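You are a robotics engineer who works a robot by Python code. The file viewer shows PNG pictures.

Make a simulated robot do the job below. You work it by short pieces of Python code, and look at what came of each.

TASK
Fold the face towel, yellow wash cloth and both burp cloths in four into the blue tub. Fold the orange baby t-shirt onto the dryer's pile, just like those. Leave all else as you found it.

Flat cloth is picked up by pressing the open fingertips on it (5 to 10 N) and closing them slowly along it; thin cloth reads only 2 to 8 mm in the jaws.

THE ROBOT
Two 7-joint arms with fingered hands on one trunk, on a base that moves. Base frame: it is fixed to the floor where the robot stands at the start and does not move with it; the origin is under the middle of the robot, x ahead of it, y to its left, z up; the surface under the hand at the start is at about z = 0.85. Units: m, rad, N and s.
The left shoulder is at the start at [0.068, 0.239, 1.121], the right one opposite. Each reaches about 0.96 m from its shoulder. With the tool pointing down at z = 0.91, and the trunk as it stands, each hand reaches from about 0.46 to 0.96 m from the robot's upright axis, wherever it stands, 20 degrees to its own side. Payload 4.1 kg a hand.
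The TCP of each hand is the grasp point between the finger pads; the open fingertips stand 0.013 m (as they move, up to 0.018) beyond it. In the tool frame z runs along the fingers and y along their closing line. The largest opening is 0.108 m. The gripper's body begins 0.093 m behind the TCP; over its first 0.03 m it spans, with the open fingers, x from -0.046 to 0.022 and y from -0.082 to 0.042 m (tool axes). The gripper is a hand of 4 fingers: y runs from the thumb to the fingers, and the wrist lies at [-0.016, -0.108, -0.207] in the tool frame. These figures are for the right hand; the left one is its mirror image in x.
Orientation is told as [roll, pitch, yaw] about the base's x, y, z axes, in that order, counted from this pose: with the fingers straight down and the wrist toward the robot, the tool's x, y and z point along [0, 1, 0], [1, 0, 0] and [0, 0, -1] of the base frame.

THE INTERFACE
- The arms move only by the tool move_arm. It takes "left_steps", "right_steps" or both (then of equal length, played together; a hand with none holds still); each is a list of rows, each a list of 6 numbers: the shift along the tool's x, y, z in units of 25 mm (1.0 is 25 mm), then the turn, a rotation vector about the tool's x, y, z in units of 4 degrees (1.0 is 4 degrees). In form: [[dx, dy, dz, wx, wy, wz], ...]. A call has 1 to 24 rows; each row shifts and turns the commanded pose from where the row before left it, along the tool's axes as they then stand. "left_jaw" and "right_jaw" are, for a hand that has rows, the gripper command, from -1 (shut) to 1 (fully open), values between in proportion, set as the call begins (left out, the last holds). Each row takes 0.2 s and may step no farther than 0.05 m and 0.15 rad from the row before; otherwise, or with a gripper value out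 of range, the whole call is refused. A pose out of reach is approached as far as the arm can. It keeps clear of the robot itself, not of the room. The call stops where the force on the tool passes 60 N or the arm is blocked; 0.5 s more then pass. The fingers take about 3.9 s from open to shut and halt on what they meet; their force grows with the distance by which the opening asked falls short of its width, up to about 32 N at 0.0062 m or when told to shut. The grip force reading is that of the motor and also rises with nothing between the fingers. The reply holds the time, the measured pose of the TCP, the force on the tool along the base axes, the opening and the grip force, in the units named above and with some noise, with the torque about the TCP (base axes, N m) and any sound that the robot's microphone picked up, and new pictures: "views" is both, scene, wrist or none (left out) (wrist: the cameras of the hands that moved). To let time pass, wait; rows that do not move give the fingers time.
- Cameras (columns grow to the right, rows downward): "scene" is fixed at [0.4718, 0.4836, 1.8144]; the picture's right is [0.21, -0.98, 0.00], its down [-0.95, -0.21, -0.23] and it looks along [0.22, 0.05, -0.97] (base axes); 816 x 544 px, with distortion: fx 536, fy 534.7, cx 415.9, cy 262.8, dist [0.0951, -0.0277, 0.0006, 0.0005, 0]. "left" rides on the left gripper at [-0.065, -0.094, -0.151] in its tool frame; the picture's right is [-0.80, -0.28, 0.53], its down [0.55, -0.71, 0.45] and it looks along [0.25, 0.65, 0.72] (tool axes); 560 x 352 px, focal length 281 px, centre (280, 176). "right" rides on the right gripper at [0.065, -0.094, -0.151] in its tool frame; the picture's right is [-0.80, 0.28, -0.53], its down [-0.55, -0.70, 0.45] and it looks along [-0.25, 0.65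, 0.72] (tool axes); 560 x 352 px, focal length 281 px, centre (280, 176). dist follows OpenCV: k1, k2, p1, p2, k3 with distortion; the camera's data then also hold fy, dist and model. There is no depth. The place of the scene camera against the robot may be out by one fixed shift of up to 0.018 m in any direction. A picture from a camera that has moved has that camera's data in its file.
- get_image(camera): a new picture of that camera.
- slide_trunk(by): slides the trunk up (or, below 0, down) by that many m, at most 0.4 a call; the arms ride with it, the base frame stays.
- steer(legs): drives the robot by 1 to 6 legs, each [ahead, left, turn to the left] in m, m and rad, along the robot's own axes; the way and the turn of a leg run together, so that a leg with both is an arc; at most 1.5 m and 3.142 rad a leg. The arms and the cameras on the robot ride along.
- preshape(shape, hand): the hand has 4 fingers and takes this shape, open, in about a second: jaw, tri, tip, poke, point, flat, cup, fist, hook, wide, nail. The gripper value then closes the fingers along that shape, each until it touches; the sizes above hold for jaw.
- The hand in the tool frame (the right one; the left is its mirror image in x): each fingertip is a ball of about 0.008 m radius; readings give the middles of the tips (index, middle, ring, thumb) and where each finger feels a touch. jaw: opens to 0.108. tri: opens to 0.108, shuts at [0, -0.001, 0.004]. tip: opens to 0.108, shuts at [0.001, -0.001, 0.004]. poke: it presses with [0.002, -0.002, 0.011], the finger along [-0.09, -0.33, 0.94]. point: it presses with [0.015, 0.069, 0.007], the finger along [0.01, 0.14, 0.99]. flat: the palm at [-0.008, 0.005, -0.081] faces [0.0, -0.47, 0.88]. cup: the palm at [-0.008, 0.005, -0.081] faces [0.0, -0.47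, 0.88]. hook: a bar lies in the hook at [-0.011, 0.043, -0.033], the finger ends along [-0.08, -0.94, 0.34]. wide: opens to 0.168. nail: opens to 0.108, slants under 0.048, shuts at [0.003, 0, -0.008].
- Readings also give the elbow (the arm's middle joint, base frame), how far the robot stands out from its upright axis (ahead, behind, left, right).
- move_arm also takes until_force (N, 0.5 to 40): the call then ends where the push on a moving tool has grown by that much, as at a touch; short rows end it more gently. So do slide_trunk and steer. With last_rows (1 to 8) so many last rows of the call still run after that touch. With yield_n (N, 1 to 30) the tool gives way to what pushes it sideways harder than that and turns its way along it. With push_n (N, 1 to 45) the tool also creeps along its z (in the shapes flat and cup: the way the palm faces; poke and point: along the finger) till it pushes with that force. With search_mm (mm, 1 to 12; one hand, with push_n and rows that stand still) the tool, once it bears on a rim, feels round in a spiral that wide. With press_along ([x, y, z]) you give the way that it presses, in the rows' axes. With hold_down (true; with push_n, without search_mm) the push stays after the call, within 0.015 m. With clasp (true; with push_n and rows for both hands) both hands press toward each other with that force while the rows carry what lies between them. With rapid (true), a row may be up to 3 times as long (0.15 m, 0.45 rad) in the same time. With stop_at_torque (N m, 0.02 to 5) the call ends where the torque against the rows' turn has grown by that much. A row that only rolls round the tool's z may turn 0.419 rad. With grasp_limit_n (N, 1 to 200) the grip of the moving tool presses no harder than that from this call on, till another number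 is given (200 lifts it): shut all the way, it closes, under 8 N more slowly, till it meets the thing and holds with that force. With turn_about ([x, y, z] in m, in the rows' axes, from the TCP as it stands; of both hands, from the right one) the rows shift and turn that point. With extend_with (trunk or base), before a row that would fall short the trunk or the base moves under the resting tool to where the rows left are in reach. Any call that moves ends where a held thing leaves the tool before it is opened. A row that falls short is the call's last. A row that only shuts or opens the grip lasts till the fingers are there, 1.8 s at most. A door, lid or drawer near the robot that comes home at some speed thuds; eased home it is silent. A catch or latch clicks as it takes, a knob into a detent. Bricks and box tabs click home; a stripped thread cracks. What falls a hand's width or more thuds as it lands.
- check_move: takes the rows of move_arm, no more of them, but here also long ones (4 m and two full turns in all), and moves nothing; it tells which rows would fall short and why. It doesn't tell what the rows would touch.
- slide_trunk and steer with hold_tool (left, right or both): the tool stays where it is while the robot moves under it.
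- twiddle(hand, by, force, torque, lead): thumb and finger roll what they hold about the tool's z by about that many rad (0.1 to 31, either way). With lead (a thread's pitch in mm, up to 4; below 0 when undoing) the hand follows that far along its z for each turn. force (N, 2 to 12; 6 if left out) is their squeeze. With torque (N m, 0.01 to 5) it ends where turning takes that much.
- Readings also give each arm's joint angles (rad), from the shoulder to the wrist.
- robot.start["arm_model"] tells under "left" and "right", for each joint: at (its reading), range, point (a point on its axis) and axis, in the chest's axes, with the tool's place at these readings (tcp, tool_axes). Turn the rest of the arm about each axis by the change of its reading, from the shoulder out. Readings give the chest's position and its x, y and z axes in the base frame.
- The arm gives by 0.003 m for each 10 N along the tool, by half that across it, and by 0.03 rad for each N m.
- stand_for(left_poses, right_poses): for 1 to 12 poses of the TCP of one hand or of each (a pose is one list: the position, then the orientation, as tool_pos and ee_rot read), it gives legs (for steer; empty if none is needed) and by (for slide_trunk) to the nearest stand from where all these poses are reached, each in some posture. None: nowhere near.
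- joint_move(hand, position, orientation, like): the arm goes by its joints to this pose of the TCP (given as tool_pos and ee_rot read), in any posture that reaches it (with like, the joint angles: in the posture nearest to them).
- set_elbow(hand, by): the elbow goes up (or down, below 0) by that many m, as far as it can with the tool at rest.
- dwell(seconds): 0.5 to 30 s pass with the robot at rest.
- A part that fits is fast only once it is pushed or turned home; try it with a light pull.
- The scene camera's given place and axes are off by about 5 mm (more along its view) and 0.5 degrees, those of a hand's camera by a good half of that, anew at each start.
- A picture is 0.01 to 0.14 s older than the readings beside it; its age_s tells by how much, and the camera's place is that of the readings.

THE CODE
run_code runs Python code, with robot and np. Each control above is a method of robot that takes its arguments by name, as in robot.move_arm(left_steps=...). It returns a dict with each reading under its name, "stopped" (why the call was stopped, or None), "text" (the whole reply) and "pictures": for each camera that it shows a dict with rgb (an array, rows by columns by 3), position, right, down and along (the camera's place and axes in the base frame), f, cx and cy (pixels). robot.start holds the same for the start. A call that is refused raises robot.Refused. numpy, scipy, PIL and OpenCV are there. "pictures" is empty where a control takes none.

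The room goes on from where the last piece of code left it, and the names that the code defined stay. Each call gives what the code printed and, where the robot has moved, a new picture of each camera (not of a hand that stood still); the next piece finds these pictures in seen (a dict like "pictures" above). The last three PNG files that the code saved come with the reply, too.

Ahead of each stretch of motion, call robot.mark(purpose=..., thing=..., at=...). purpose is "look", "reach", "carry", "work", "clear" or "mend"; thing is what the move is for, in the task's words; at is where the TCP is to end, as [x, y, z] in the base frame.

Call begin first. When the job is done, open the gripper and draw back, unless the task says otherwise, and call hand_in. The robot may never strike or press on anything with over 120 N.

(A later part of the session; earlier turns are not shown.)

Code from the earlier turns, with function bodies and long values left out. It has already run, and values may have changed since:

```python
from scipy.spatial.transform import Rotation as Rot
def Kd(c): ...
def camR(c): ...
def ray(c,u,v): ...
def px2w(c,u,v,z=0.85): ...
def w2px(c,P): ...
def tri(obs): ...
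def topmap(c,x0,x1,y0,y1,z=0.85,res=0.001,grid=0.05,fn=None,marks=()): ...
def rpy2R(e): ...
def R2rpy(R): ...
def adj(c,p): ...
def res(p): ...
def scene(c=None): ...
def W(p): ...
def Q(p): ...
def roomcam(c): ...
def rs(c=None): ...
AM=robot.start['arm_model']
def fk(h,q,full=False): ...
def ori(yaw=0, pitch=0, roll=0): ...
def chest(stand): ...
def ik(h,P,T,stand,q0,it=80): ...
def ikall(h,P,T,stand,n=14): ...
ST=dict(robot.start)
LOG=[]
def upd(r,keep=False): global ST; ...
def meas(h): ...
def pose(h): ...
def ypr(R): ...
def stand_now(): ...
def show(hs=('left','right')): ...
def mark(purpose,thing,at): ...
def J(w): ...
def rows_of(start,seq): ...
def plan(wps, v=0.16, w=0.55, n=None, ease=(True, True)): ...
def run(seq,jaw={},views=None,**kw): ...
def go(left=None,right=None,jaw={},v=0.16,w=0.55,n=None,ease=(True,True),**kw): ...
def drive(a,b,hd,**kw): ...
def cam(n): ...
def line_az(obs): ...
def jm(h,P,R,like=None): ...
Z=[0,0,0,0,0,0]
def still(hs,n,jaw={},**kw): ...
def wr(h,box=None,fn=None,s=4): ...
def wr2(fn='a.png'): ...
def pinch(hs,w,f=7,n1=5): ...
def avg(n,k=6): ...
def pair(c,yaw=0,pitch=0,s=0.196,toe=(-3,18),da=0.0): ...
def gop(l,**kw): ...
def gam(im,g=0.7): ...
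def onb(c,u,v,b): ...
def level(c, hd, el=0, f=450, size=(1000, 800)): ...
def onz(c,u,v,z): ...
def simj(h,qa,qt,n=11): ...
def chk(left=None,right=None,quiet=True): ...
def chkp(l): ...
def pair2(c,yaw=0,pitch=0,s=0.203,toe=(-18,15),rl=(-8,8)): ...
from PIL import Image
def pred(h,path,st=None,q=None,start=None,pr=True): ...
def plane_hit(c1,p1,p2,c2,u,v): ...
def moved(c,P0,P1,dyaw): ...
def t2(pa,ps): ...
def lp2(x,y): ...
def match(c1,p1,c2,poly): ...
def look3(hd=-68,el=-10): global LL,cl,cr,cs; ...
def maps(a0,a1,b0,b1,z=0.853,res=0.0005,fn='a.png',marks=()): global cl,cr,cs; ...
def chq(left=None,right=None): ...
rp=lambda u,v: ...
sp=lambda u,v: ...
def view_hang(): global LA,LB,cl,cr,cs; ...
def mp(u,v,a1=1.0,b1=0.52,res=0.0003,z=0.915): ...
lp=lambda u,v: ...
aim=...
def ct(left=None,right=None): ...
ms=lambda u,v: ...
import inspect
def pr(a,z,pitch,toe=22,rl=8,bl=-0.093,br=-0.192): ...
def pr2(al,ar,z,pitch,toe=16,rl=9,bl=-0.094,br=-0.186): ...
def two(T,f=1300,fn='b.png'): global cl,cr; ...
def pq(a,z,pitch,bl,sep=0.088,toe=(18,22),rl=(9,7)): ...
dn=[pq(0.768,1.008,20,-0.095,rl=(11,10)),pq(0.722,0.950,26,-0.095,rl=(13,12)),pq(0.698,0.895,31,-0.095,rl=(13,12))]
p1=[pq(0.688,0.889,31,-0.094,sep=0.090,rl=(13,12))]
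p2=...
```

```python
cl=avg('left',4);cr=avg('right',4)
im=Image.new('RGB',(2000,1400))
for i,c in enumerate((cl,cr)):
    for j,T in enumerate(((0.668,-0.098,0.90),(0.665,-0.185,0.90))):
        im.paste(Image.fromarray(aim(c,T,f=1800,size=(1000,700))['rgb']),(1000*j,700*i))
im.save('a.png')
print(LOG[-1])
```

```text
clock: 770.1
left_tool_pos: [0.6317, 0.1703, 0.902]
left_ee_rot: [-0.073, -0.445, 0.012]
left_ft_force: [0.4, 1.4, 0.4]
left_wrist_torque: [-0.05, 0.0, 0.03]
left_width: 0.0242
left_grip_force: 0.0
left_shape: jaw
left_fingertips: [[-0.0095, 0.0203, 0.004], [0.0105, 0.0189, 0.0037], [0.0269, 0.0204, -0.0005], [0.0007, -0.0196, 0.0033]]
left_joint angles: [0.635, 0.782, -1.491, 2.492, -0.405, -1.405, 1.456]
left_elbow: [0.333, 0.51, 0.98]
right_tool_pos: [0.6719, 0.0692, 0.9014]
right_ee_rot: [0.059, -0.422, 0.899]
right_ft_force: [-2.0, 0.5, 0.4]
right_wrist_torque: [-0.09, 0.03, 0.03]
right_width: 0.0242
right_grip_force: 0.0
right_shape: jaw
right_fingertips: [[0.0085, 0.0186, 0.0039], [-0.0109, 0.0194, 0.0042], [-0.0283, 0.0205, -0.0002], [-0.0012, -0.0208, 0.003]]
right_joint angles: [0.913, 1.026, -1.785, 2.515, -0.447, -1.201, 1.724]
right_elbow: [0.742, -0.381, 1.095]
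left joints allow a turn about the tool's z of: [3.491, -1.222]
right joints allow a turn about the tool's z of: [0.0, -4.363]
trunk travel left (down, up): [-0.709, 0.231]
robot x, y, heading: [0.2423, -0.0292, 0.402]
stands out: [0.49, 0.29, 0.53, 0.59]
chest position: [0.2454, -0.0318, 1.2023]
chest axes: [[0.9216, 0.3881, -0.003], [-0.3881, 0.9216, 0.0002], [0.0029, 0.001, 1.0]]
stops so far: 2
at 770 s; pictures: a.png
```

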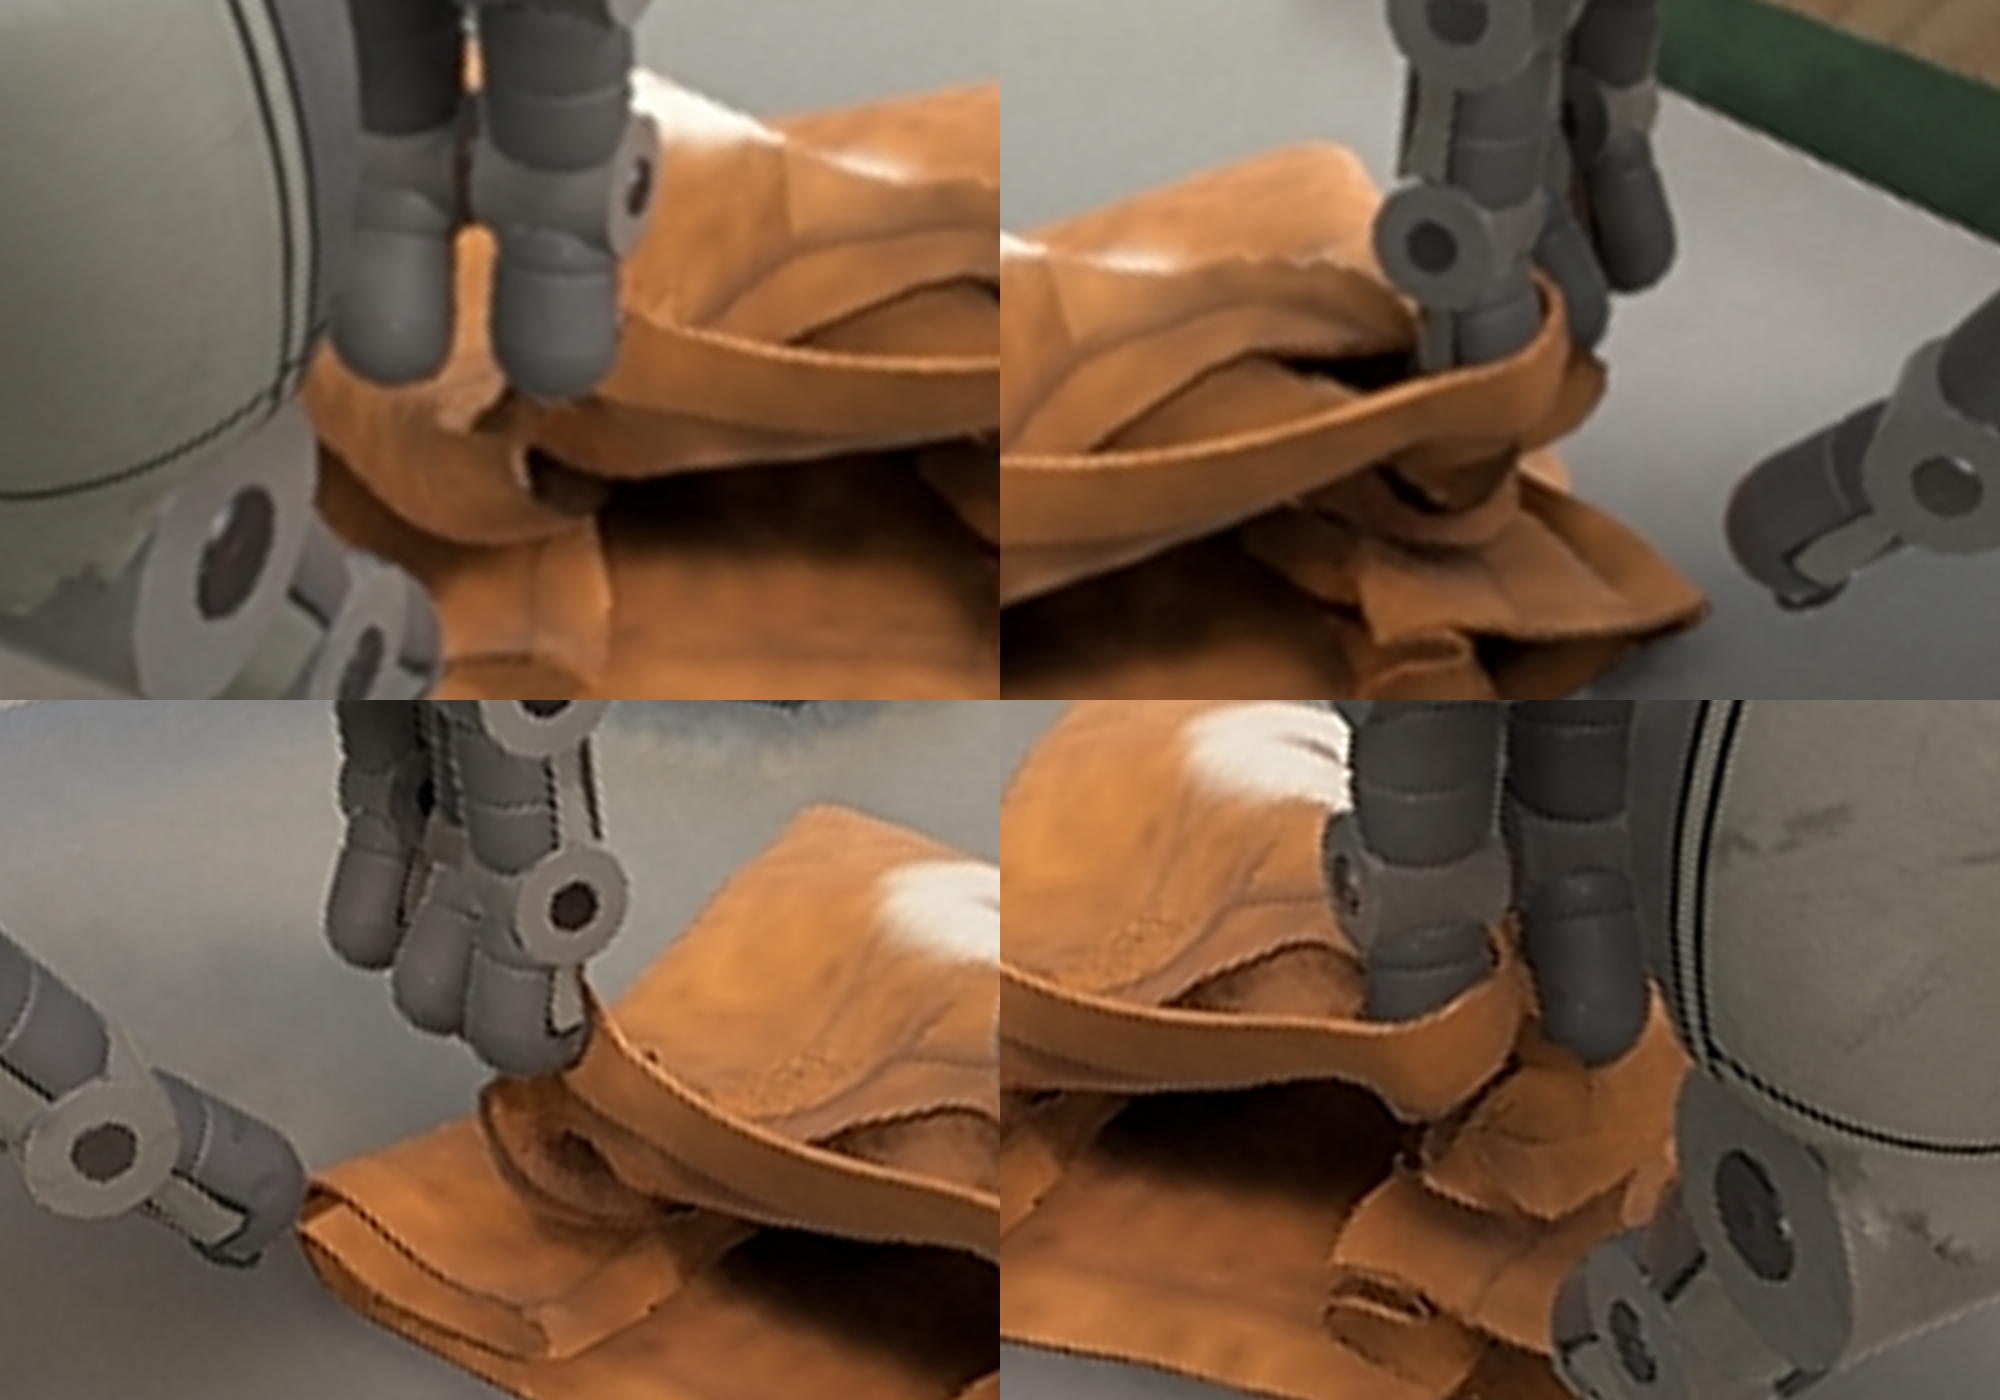

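```python
L=[((0.655,-0.092,0.925),ori(-22,24,-5)),((0.690,-0.122,0.925),ori(-24,22,-7)),((0.702,-0.132,0.900),ori(-24,22,-7)),((0.702,-0.132,0.880),ori(-24,22,-7))]
if chk(left=L):
    mark('mend','orange baby t-shirt',(0.702,-0.132,0.874))
    go(left=L,v=0.07)
    r=upd(robot.move_arm(left_steps=[Z]*4,push_n=4,press_along=list(meas('left')[1].T@np.array([0,0,-1.0]))));show(['left','right'])
    two((0.68,-0.15,0.88),f=1000)
```

```text
left hand would fall short: row 1 (row 1: joint 4 at its end (1 is at the shoulder); short by 0.012 m and 0.017 rad; another posture of the arm reaches the last pose; with extend_with the robot looks for a place from which the rows are in reach)
left fingertips at the last pose, as now bent (base frame): [[0.718, 0.141, 0.885], [0.718, 0.159, 0.882], [0.719, 0.177, 0.884], [0.68, 0.151, 0.869]]
at 770 s; pictures: scene
```

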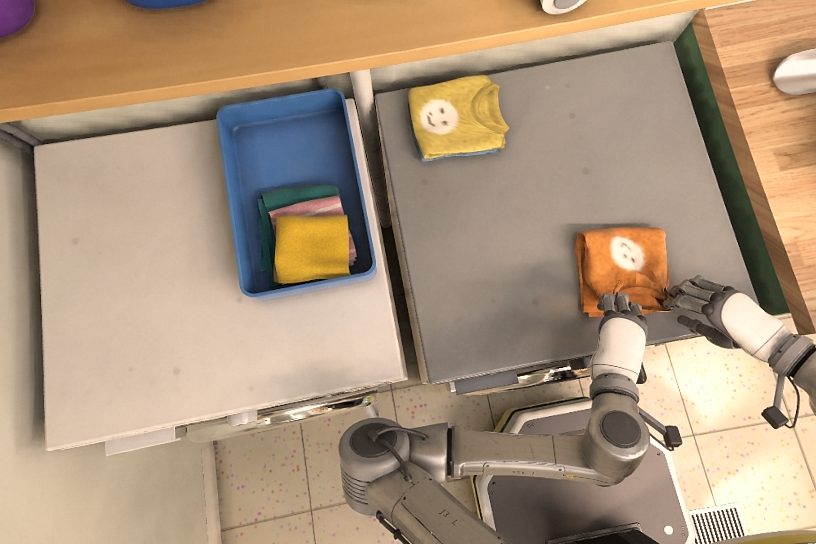

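```python
L=[((0.660,-0.088,0.921),ori(-22,15,-6)),((0.690,-0.120,0.924),ori(-24,16,-7)),((0.702,-0.132,0.900),ori(-24,20,-7)),((0.702,-0.132,0.880),ori(-24,20,-7))]
if chk(left=L):
    mark('mend','orange baby t-shirt',(0.702,-0.132,0.874))
    go(left=L,v=0.07)
    r=upd(robot.move_arm(left_steps=[Z]*4,push_n=4,press_along=[float(x) for x in meas('left')[1].T@np.array([0,0,-1.0])]));show(['left','right'])
    two((0.68,-0.15,0.88),f=1000)
```

```text
t 774.8 stop None stand [ 0.212 -0.121  0.233  1.202]
  left [ 0.7014 -0.1324  0.8782] [-23.8  20.   -6.9] w 0.0242 g 0.1 F [ 0.6 -0.3  1.8] elb [0.38 0.18 0.84] q [ 0.19  0.23 -0.82  2.3  -0.12 -1.32  0.59]
  right [ 0.6459 -0.1969  0.9016] [28.8 24.1  3.4] w 0.0238 g 0.1 F [-1.5  1.1 -1.3] elb [ 0.54 -0.64  1.1 ] q [ 0.91  1.03 -1.78  2.52 -0.44 -1.2   1.72]
at 775 s; pictures: scene, left, b.png
```

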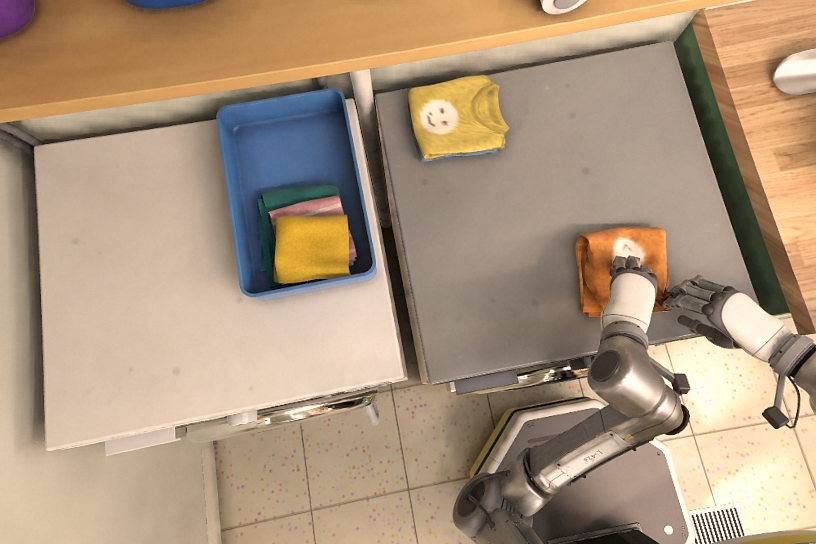

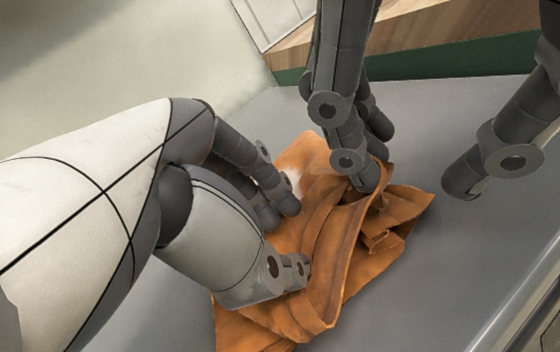

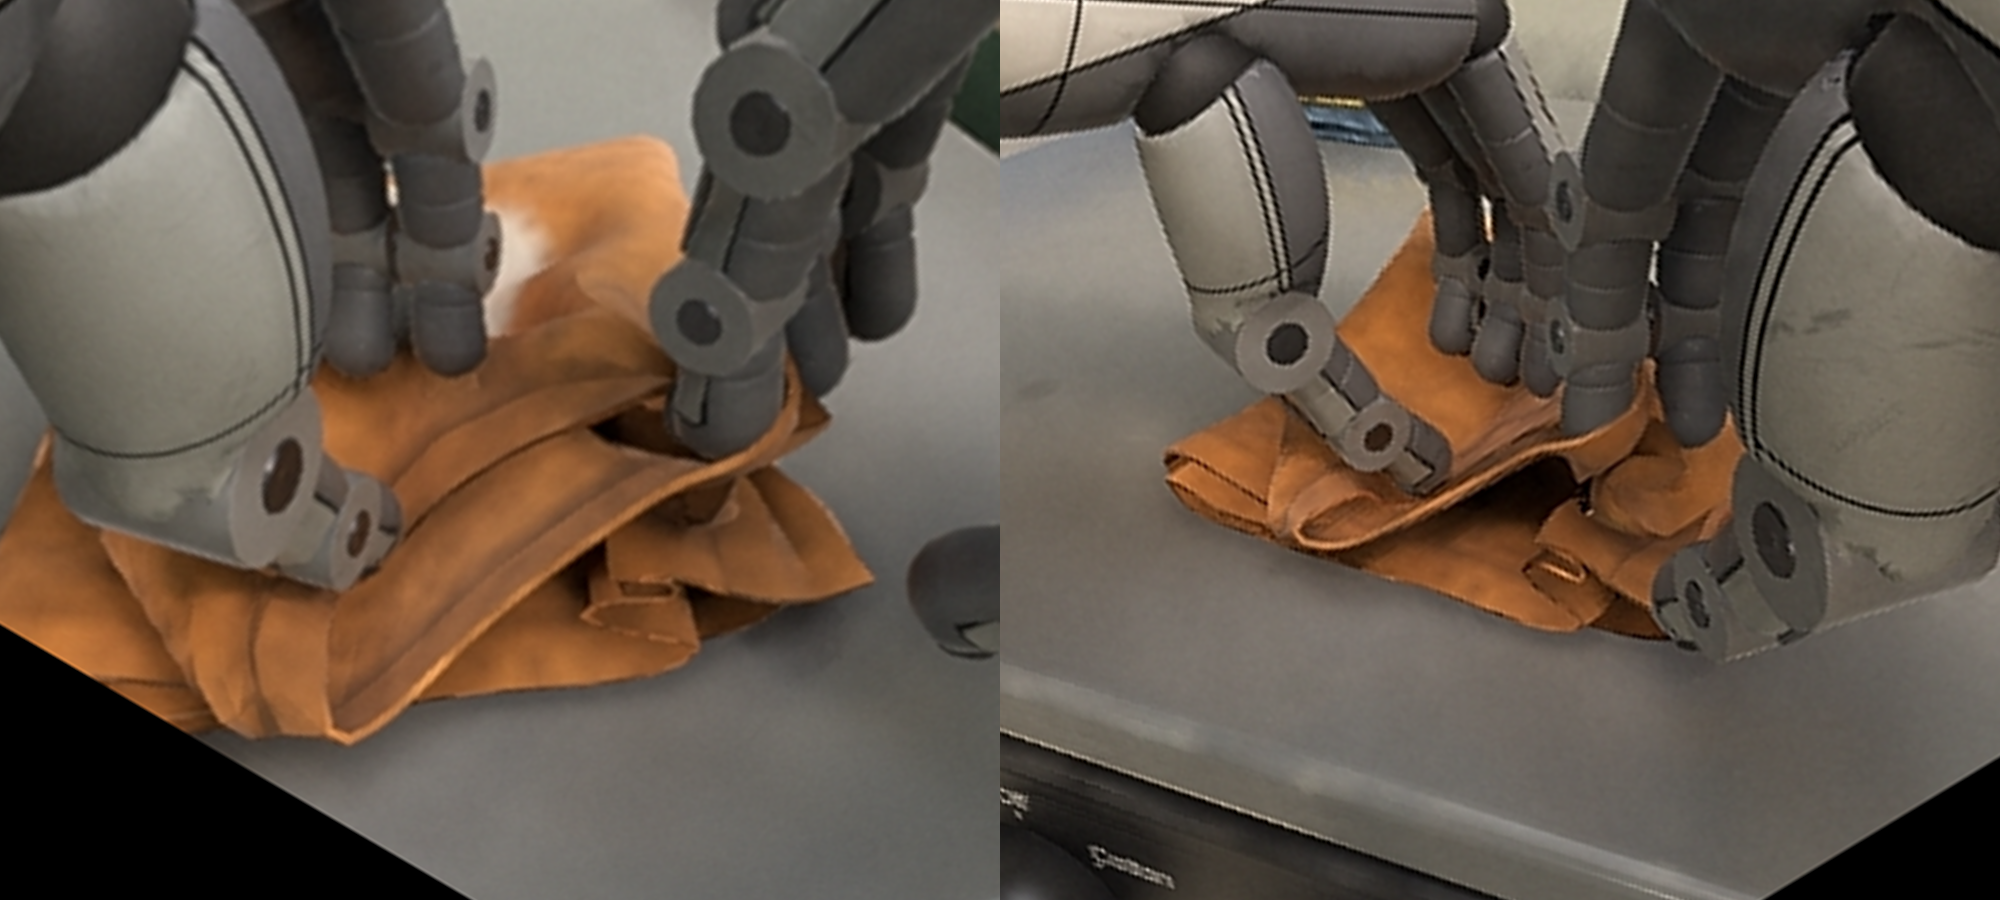

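```python
r=upd(robot.move_arm(left_steps=[Z]*5,push_n=4,press_along=[float(x) for x in meas('left')[1].T@np.array([0,0,-1.0])]));show(['left'])
Rr=[((0.652,-0.199,0.922),ori(29,14,5)),((0.662,-0.206,0.950),ori(30,4,7))]
if chk(right=Rr):
    mark('clear','orange baby t-shirt',(0.662,-0.206,0.95))
    go(right=Rr,v=0.04);show(['left','right'])
    two((0.68,-0.16,0.89),f=1000)
```

```text
t 777.1 stop None stand [ 0.212 -0.121  0.233  1.202]
  left [ 0.7016 -0.1325  0.8754] [-23.9  20.   -6.9] w 0.0242 g 0.1 F [-0.3  0.5  1.7] elb [0.37 0.18 0.83] q [ 0.18  0.23 -0.82  2.29 -0.12 -1.31  0.59]
t 779.3 stop None stand [ 0.212 -0.121  0.233  1.203]
  left [ 0.7017 -0.1322  0.8756] [-23.8  20.   -6.9] w 0.0242 g 0.0 F [0.2 0.5 1.3] elb [0.37 0.18 0.84] q [ 0.18  0.23 -0.83  2.29 -0.12 -1.31  0.59]
  right [ 0.6618 -0.2055  0.951 ] [30.   4.3  6.9] w 0.0234 g 0.1 F [-0.3 -0.3 -1.4] elb [ 0.6  -0.55  1.38] q [ 1.93  0.98 -2.48  2.51 -0.09 -0.77  2.32]
at 779 s; pictures: scene, right, b.png
```

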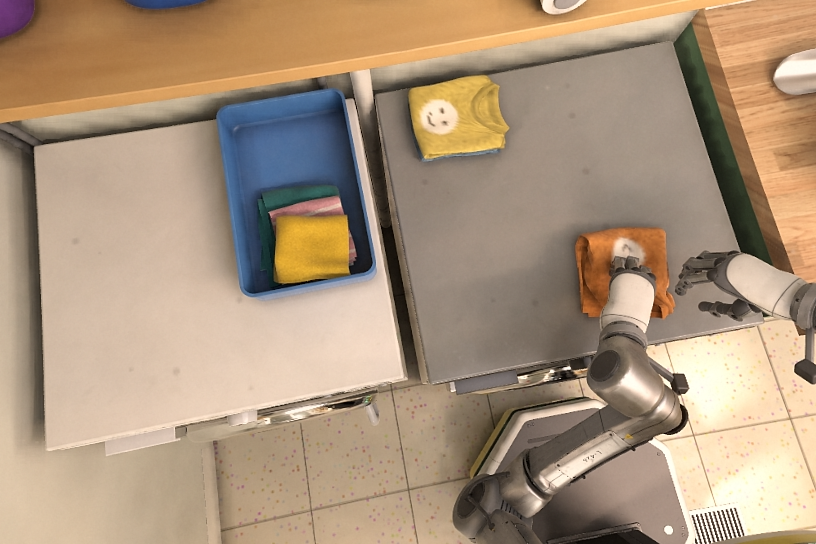

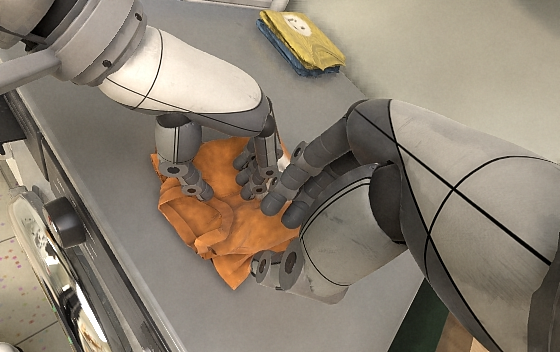

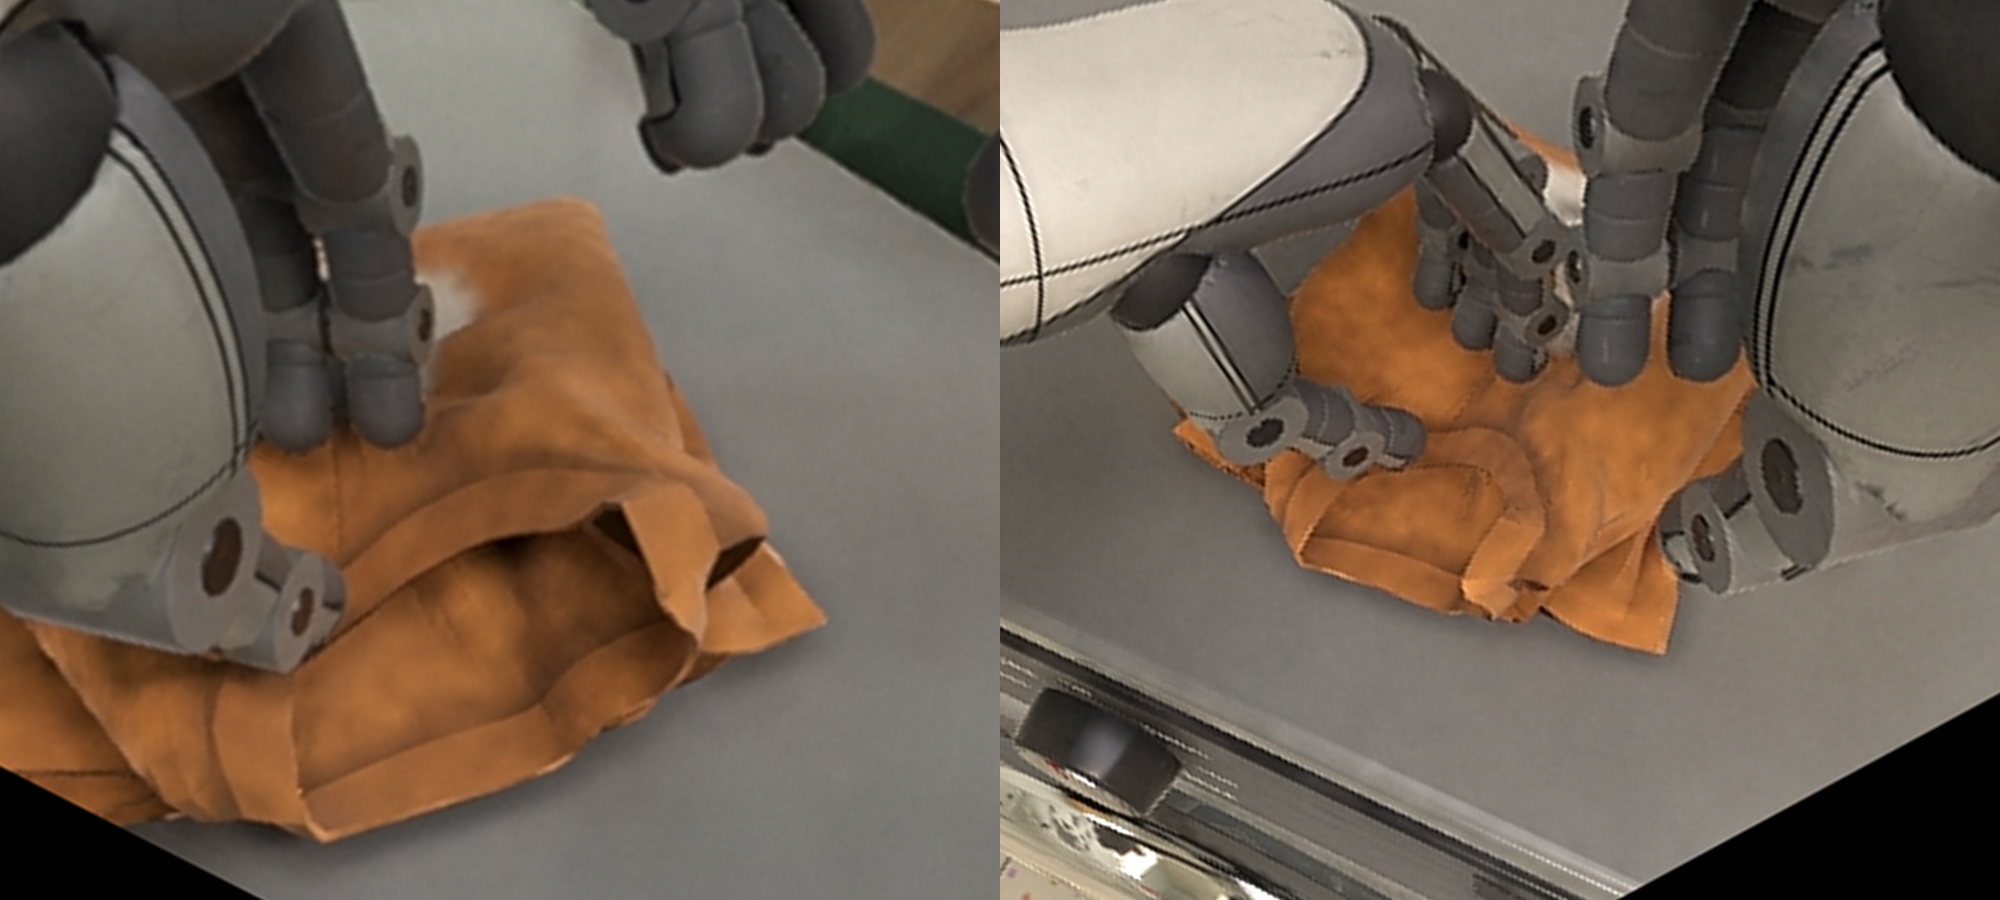

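```python
cl=avg('left',3);cr=avg('right',3)
A=level(cl,0,0,f=450);B=level(cr,0,0,f=450)
im=Image.new('RGB',(2000,800));im.paste(Image.fromarray(A['rgb']),(0,0));im.paste(Image.fromarray(B['rgb']),(1000,0));im.save('a.png')
print(cl['position'],cr['position'])
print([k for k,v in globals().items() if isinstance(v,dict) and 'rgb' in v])
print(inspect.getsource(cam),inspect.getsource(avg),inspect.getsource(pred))
```

```text
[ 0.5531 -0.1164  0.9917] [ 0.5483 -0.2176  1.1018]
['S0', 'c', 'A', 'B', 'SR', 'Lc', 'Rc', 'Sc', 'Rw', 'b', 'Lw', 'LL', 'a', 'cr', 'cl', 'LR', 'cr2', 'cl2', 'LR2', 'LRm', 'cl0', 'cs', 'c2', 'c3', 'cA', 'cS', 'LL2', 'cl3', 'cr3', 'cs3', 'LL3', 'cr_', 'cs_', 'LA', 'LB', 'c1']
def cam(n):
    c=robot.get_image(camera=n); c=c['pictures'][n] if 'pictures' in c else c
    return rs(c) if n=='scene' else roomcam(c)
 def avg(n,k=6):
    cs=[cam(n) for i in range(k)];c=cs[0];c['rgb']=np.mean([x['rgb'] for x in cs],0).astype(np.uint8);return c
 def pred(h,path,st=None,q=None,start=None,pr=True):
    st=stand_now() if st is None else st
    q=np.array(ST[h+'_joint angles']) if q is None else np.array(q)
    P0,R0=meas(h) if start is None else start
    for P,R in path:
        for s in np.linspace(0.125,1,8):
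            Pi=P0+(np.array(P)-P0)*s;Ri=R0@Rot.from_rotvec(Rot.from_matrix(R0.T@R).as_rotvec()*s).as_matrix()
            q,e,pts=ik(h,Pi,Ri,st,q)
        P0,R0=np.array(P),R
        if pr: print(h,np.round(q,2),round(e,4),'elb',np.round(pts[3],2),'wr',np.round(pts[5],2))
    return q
at 779 s; pictures: a.png
```

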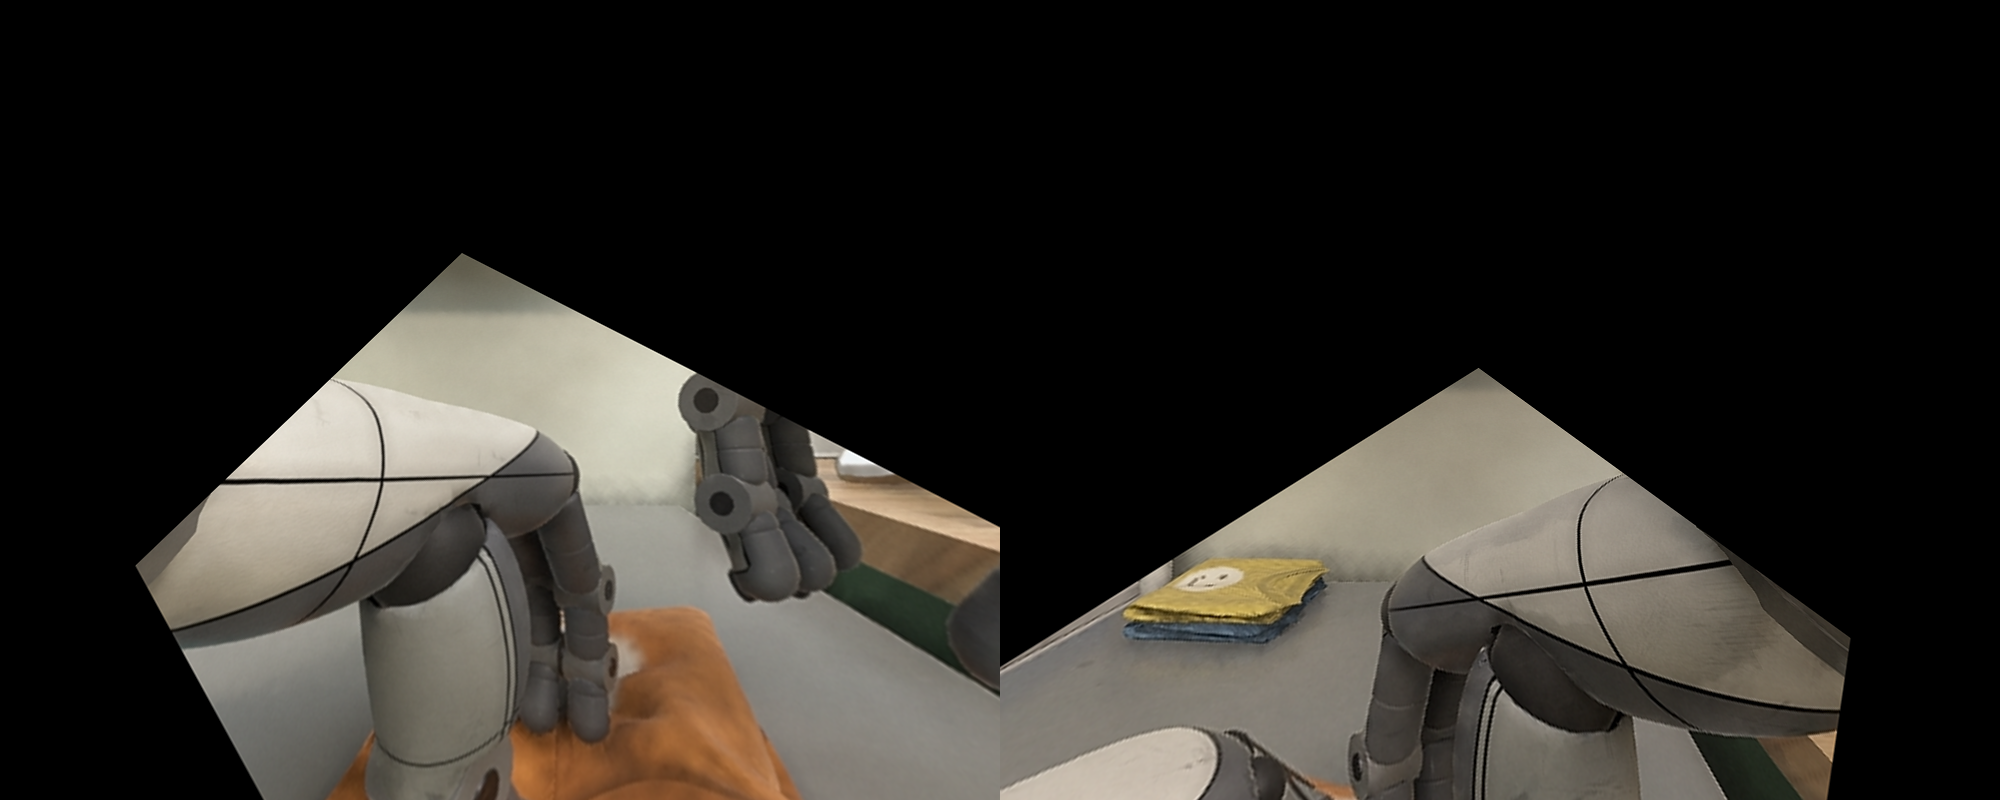

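```python
def ray(h,P,R,u,v):
    s=1 if h=='right' else -1
    p=np.array([0.065*s,-0.094,-0.151]);rt=np.array([-0.80,0.28*s,-0.53*s]);dn=np.array([-0.55*s,-0.705,0.45]);al=np.array([-0.25*s,0.65,0.72])
    d=R@(al+rt*(u-280)/281+dn*(v-176)/281);return np.array(P)+R@p,d
for P,o,uv in (((0.7498,-0.1826,0.8892),(25.7,29.4,-1.2),[(472,68),(535,5)]),((0.6462,-0.1966,0.9014),(28.7,24.2,3.4),[(493,63),(552,5)]),((0.764,-0.0841,0.8829),(87.9,29.8,0),[(420,88),(402,22),(445,40)]),((0.762,-0.1103,0.8767),(88.4,34.3,-0.2),[(423,108),(405,48),(450,60)])):
    for u,v in uv:
        p,d=ray('right',P,ori(*o),u,v);print(o,(u,v),'wall',np.round(p+d*(1.21-p[0])/d[0],3),'shelf',np.round(p+d*(1.275-p[2])/d[2],3))
```

```text
(25.7, 29.4, -1.2) (472, 68) wall [ 1.21  -0.227  1.18 ] shelf [ 1.499 -0.245  1.275]
(25.7, 29.4, -1.2) (535, 5) wall [ 1.21  -0.229  1.31 ] shelf [ 1.145 -0.225  1.275]
(28.7, 24.2, 3.4) (493, 63) wall [ 1.21  -0.226  1.179] shelf [ 1.607 -0.23   1.275]
(28.7, 24.2, 3.4) (552, 5) wall [ 1.21 -0.23  1.3 ] shelf [ 1.148 -0.229  1.275]
(87.9, 29.8, 0) (420, 88) wall [1.21  0.782 1.197] shelf [1.385 1.128 1.275]
(87.9, 29.8, 0) (402, 22) wall [1.21  1.47  1.526] shelf [0.978 0.703 1.275]
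(87.9, 29.8, 0) (445, 40) wall [1.21  0.893 1.395] shelf [1.065 0.576 1.275]
(88.4, 34.3, -0.2) (423, 108) wall [1.21  0.64  1.194] shelf [1.38  0.94  1.275]
(88.4, 34.3, -0.2) (405, 48) wall [1.21  1.141 1.469] shelf [1.017 0.615 1.275]
(88.4, 34.3, -0.2) (450, 60) wall [1.21  0.716 1.384] shelf [1.081 0.47  1.275]
at 779 s; pictures: none, as the robot has not moved
```

```python
TP=[((0.80,-0.152,0.94),ori(-186,10,4)),((0.79,-0.15,0.868),ori(-188,10,4)),((0.83,-0.155,0.915),ori(-178,18,6)),((0.92,-0.16,0.95),ori(-150,24,12)),((1.02,-0.135,0.965),ori(-116,26,16)),((1.075,-0.06,0.98),ori(-93,28,14)),((1.082,0.04,0.99),ori(-88,30,12)),((1.078,0.115,0.965),ori(-88,28,12)),((1.078,0.155,0.915),ori(-88,24,10)),((1.078,0.19,0.915),ori(-88,22,10))]
wl=np.array([0.016,-0.108,-0.207])
Ws=np.array([np.array(P)+R@wl for P,R in TP]);print(np.round(Ws,3))
for st in [(0.21,b,hd,z) for hd in (-25,-35,-45,-55) for b in (-0.05,0.0,0.05) for z in (1.2,1.12)]:
    h=np.radians(st[2]);sh=np.array([st[0]+0.068*np.cos(h)-0.239*np.sin(h),st[1]+0.068*np.sin(h)+0.239*np.cos(h),st[3]])
    d=np.linalg.norm(Ws-sh,axis=1);print(st,np.round(sh,3),np.round(d.max(),3),d.argmax())
print(fk('left',np.array(ST['left_joint angles']),True)[2]); print(AM['left']['range'])
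```

```text
[[ 0.941 -0.168  1.126]
 [ 0.931 -0.171  1.054]
 [ 0.997 -0.143  1.079]
 [ 1.064 -0.045  1.094]
 [ 1.064  0.051  1.1  ]
 [ 1.051  0.133  1.11 ]
 [ 1.048  0.235  1.114]
 [ 1.044  0.306  1.096]
 [ 1.051  0.337  1.06 ]
 [ 1.052  0.367  1.066]]
(0.21, -0.05, -25, 1.2) [0.373 0.138 1.2  ] 0.729 9
(0.21, -0.05, -25, 1.12) [0.373 0.138 1.12 ] 0.719 9
(0.21, 0.0, -25, 1.2) [0.373 0.188 1.2  ] 0.737 3
(0.21, 0.0, -25, 1.12) [0.373 0.188 1.12 ] 0.73 3
(0.21, 0.05, -25, 1.2) [0.373 0.238 1.2  ] 0.755 3
(0.21, 0.05, -25, 1.12) [0.373 0.238 1.12 ] 0.748 3
(0.21, -0.05, -35, 1.2) [0.403 0.107 1.2  ] 0.712 9
(0.21, -0.05, -35, 1.12) [0.403 0.107 1.12 ] 0.701 9
(0.21, 0.0, -35, 1.2) [0.403 0.157 1.2  ] 0.7 3
(0.21, 0.0, -35, 1.12) [0.403 0.157 1.12 ] 0.692 3
(0.21, 0.05, -35, 1.2) [0.403 0.207 1.2  ] 0.716 3
(0.21, 0.05, -35, 1.12) [0.403 0.207 1.12 ] 0.708 3
(0.21, -0.05, -45, 1.2) [0.427 0.071 1.2  ] 0.704 9
(0.21, -0.05, -45, 1.12) [0.427 0.071 1.12 ] 0.693 9
(0.21, 0.0, -45, 1.2) [0.427 0.121 1.2  ] 0.684 9
(0.21, 0.0, -45, 1.12) [0.427 0.121 1.12 ] 0.673 9
(0.21, 0.05, -45, 1.2) [0.427 0.171 1.2  ] 0.681 3
(0.21, 0.05, -45, 1.12) [0.427 0.171 1.12 ] 0.673 3
(0.21, -0.05, -55, 1.2) [0.445 0.031 1.2  ] 0.706 9
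(0.21, -0.05, -55, 1.12) [0.445 0.031 1.12 ] 0.695 9
(0.21, 0.0, -55, 1.2) [0.445 0.081 1.2  ] 0.684 9
(0.21, 0.0, -55, 1.12) [0.445 0.081 1.12 ] 0.673 9
(0.21, 0.05, -55, 1.2) [0.445 0.131 1.2  ] 0.665 9
(0.21, 0.05, -55, 1.12) [0.445 0.131 1.12 ] 0.653 9
[[ 0.0661  0.1631  0.0009]
 [ 0.07    0.2366  0.0014]
 [ 0.0909  0.2628 -0.1084]
 [ 0.1604  0.3    -0.3666]
 [ 0.2179  0.2143 -0.3278]
 [ 0.3448  0.0967 -0.1706]
 [ 0.3849  0.0733 -0.2   ]]
[[-1.15192, 2.96706], [-0.40143, 2.56563], [-2.56563, 2.56563], [0.03491, 2.51327], [-2.86234, 2.86234], [-2.00713, 2.00713], [-3.00197, 3.00197]]
at 779 s; pictures: none, as the robot has not moved
```

```python
ST2=(0.205,0.02,-40.0,1.2)
def tocur(P,R,st=ST2):
    a0,b0,h0,_=stand_now();G=Rot.from_euler('z',h0-st[2],degrees=True).as_matrix()
    return np.array([a0,b0,0])+G@(np.array(P)-[st[0],st[1],0]),G@R
PG=((0.805,-0.152,0.945),ori(-186,10,4))
Pi,Ri=tocur(*PG);print(Pi)
L=[((0.706,-0.128,0.915),ori(-27,16,-7)),((0.74,-0.03,0.955),ori(-70,8,-2)),((0.77,0.07,0.955),ori(-112,8,2)),(Pi,Ri)]
Rr=[((0.668,-0.218,0.957),ori(28,5,6)),((0.685,-0.255,0.972),ori(22,8,4)),((0.70,-0.285,0.982),ori(17,10,2)),((0.71,-0.305,0.99),ori(14,12,0))]
print(chk(left=L,right=Rr))
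q=pred('left',L);pred('right',Rr);print()
pred('left',TP[1:],st=ST2,q=q,start=PG)
```

```text
[0.7813 0.1355 0.945 ]
right hand would fall short: row 2, 3, 4 (row 2: joint 3, 4 at its end (1 is at the shoulder); short by 0.017 m and 0.052 rad; another posture of the arm reaches the last pose; with extend_with the robot looks for a place from which the rows are in reach)
left fingertips at the last pose, as now bent (base frame): [[0.65, 0.416, 0.942], [0.667, 0.406, 0.943], [0.681, 0.397, 0.948], [0.68, 0.443, 0.937]]
right fingertips at the last pose, as now bent (base frame): [[0.784, 0.014, 0.988], [0.795, -0.001, 0.989], [0.805, -0.016, 0.993], [0.757, -0.018, 0.982]]
False
left [ 0.31  0.21 -0.77  2.36  0.05 -1.52  0.57] 0.0 elb [0.43 0.17 0.85] wr [ 0.58 -0.02  1.08]
left [ 0.56  0.63 -0.42  2.26  1.19 -1.45 -0.05] 0.0 elb [0.52 0.31 0.96] wr [0.72 0.11 1.14]
left [ 0.71  0.76 -0.32  1.84  1.81 -1.71 -0.96] 0.0 elb [0.55 0.35 1.02] wr [0.83 0.19 1.15]
left [ 0.94  0.86 -0.63  1.5   2.08 -1.96 -1.64] 0.0002 elb [0.59 0.35 1.1 ] wr [0.9  0.21 1.13]
right [ 1.96  1.03 -2.52  2.46 -0.11 -0.78  2.32] 0.0396 elb [ 0.59 -0.55  1.39] wr [ 0.6  -0.31  1.15]
right [ 1.96  1.15 -2.52  2.46 -0.07 -0.85  2.25] 0.0623 elb [ 0.56 -0.59  1.38] wr [ 0.6  -0.34  1.16]
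right [ 1.96  1.23 -2.52  2.46 -0.03 -0.91  2.2 ] 0.0711 elb [ 0.54 -0.61  1.38] wr [ 0.61 -0.36  1.16]
right [ 1.96  1.28 -2.52  2.46 -0.02 -0.97  2.17] 0.0767 elb [ 0.53 -0.62  1.38] wr [ 0.61 -0.37  1.17]

left [ 0.85  0.81 -0.68  1.49  1.97 -1.9  -1.74] 0.0002 elb [0.78 0.14 1.06] wr [ 0.93 -0.17  1.05]
left [ 0.91  0.82 -0.6   1.27  2.11 -1.95 -1.71] 0.0 elb [0.79 0.13 1.08] wr [ 1.   -0.14  1.08]
left [ 0.88  0.91 -0.45  1.1   2.16 -1.7  -1.6 ] 0.0 elb [0.79 0.17 1.09] wr [ 1.06 -0.05  1.09]
left [ 0.71  1.06 -0.35  1.25  2.1  -1.17 -1.36] 0.0001 elb [0.78 0.24 1.09] wr [1.06 0.05 1.1 ]
left [ 0.54  1.22 -0.3   1.37  2.07 -0.85 -1.12] 0.0001 elb [0.76 0.31 1.11] wr [1.05 0.13 1.11]
left [ 0.35  1.32 -0.12  1.33  2.23 -0.92 -1.22] 0.0 elb [0.73 0.37 1.12] wr [1.05 0.24 1.11]
left [ 0.22  1.34 -0.02  1.24  2.3  -1.03 -1.36] 0.0 elb [0.71 0.39 1.12] wr [1.04 0.31 1.1 ]
left [ 0.23  1.3  -0.05  1.1   2.26 -1.14 -1.44] 0.0001 elb [0.72 0.38 1.11] wr [1.05 0.34 1.06]
left [ 0.22  1.33 -0.04  1.04  2.26 -1.2  -1.48] 0.0001 elb [0.71 0.39 1.12] wr [1.05 0.37 1.07]
at 779 s; pictures: scene
```

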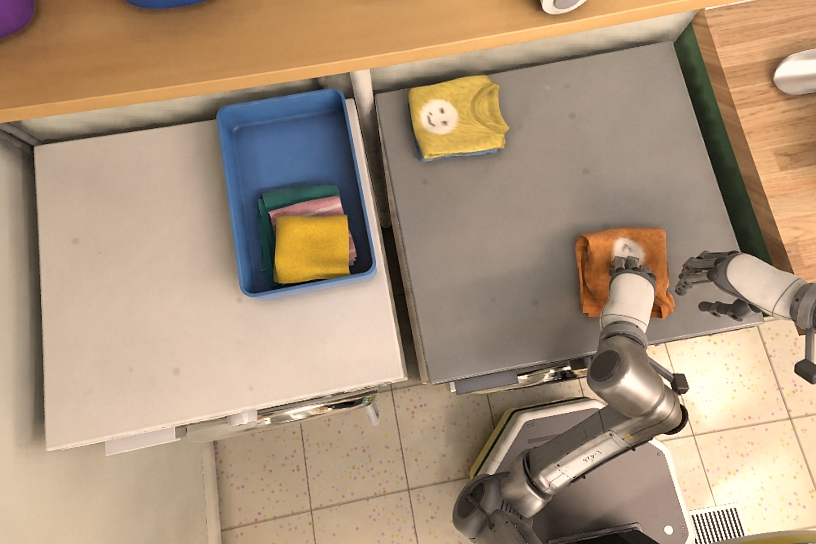

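```python
Rr=[((0.675,-0.212,0.953),ori(29,4,6)),((0.71,-0.235,0.962),ori(25,5,4)),((0.74,-0.26,0.972),ori(21,6,2)),((0.76,-0.28,0.98),ori(18,7,0))]
if chk(left=L,right=Rr):
    mark('clear','orange baby t-shirt',Pi)
    go(left=L,right=Rr,jaw={'left':0.04},v=0.13,w=0.6);show(['left','right'])
    cs=avg('scene',3);topmap(cs,0.6,1.2,-0.32,0.28,z=0.87,res=0.0006,fn='a.png')
```

```text
t 783.8 stop None stand [ 0.212 -0.121  0.347  1.202]
  left [0.7823 0.1356 0.943 ] [-146.    10.2    4.3] w 0.0378 g 0.1 F [0.8 0.6 0.7] elb [0.58 0.35 1.11] q [ 0.96  0.89 -0.68  1.48  2.1  -1.94 -1.68]
  right [ 0.7607 -0.2799  0.9791] [18.   7.   0.2] w 0.0234 g 0.1 F [-1.8 -1.3 -1.1] elb [ 0.56 -0.61  1.36] q [ 1.82  1.2  -2.24  2.42  0.27 -0.84  1.94]
at 784 s; pictures: scene, right, left, a.png
```

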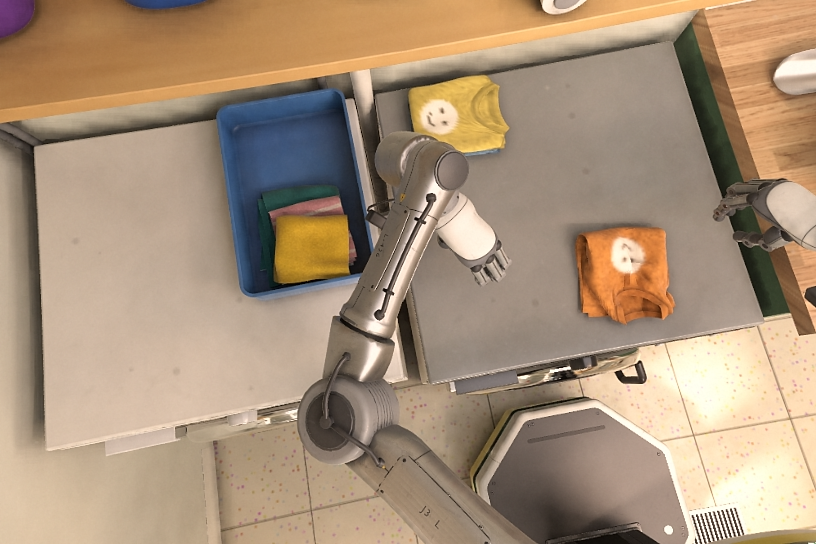

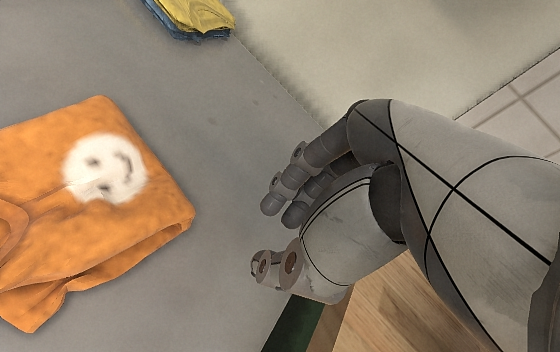

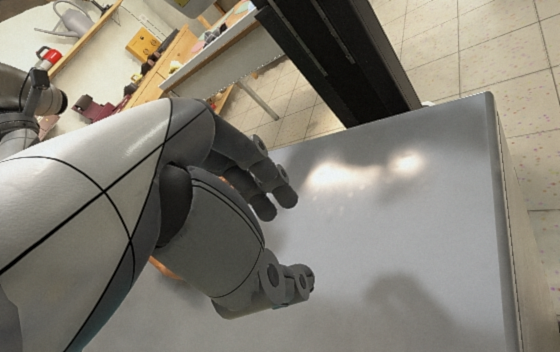

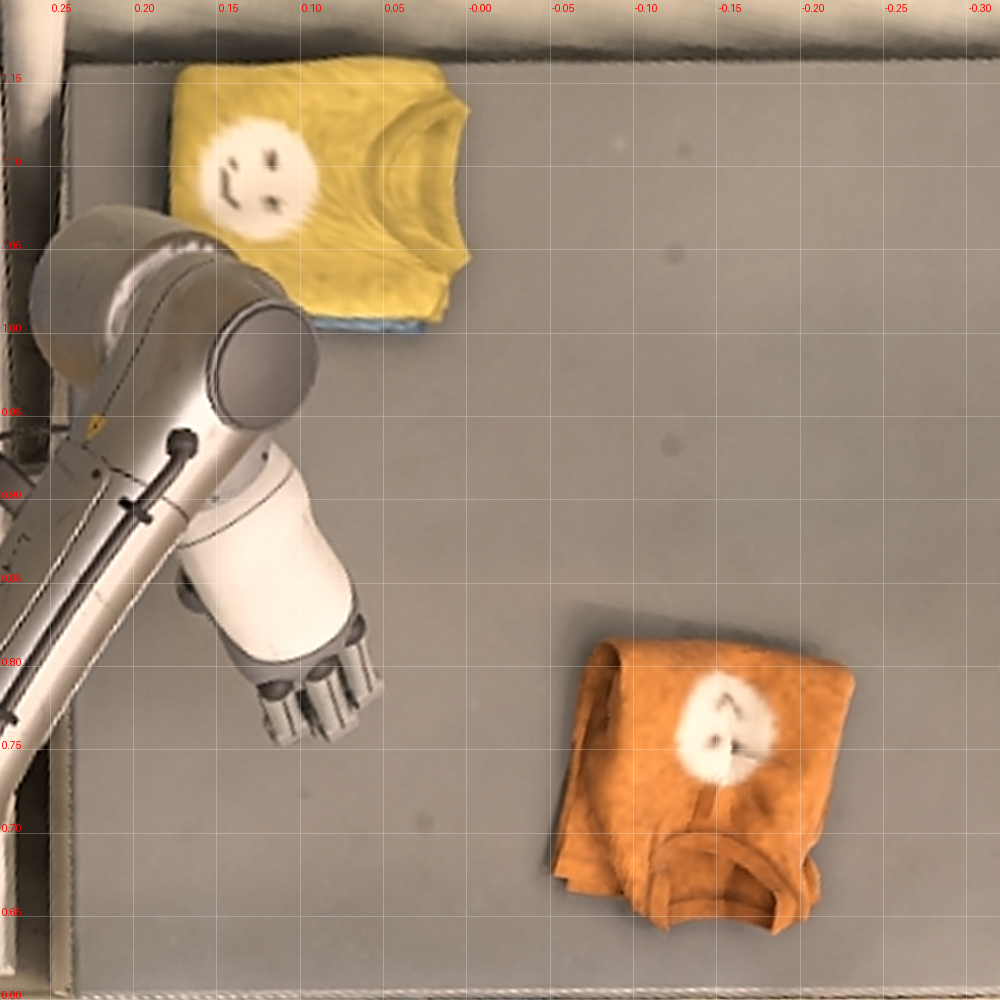

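```python
mark('reach','orange baby t-shirt',(0.805,-0.152,0.945))
r=drive(0.205,0.02,-40);print(r['stopped']);show(['left','right'])
maps(0.60,0.94,-0.29,-0.01,z=0.87,res=0.0005,fn='a.png')
```

```text
None
t 786.1 stop None stand [  0.203   0.019 -40.39    1.202]
  left [ 0.8087 -0.1563  0.9428] [173.7  10.2   4.2] w 0.0378 g 0.1 F [1.7 0.1 0.5] elb [0.79 0.14 1.11] q [ 0.96  0.89 -0.68  1.48  2.1  -1.94 -1.68]
  right [ 0.5231 -0.4588  0.9788] [-22.4   7.    0.2] w 0.0234 g 0.1 F [-0.   1.4  0.2] elb [ 0.15 -0.58  1.36] q [ 1.82  1.2  -2.24  2.42  0.27 -0.84  1.94]
at 786 s; pictures: scene, right, left, a.png
```

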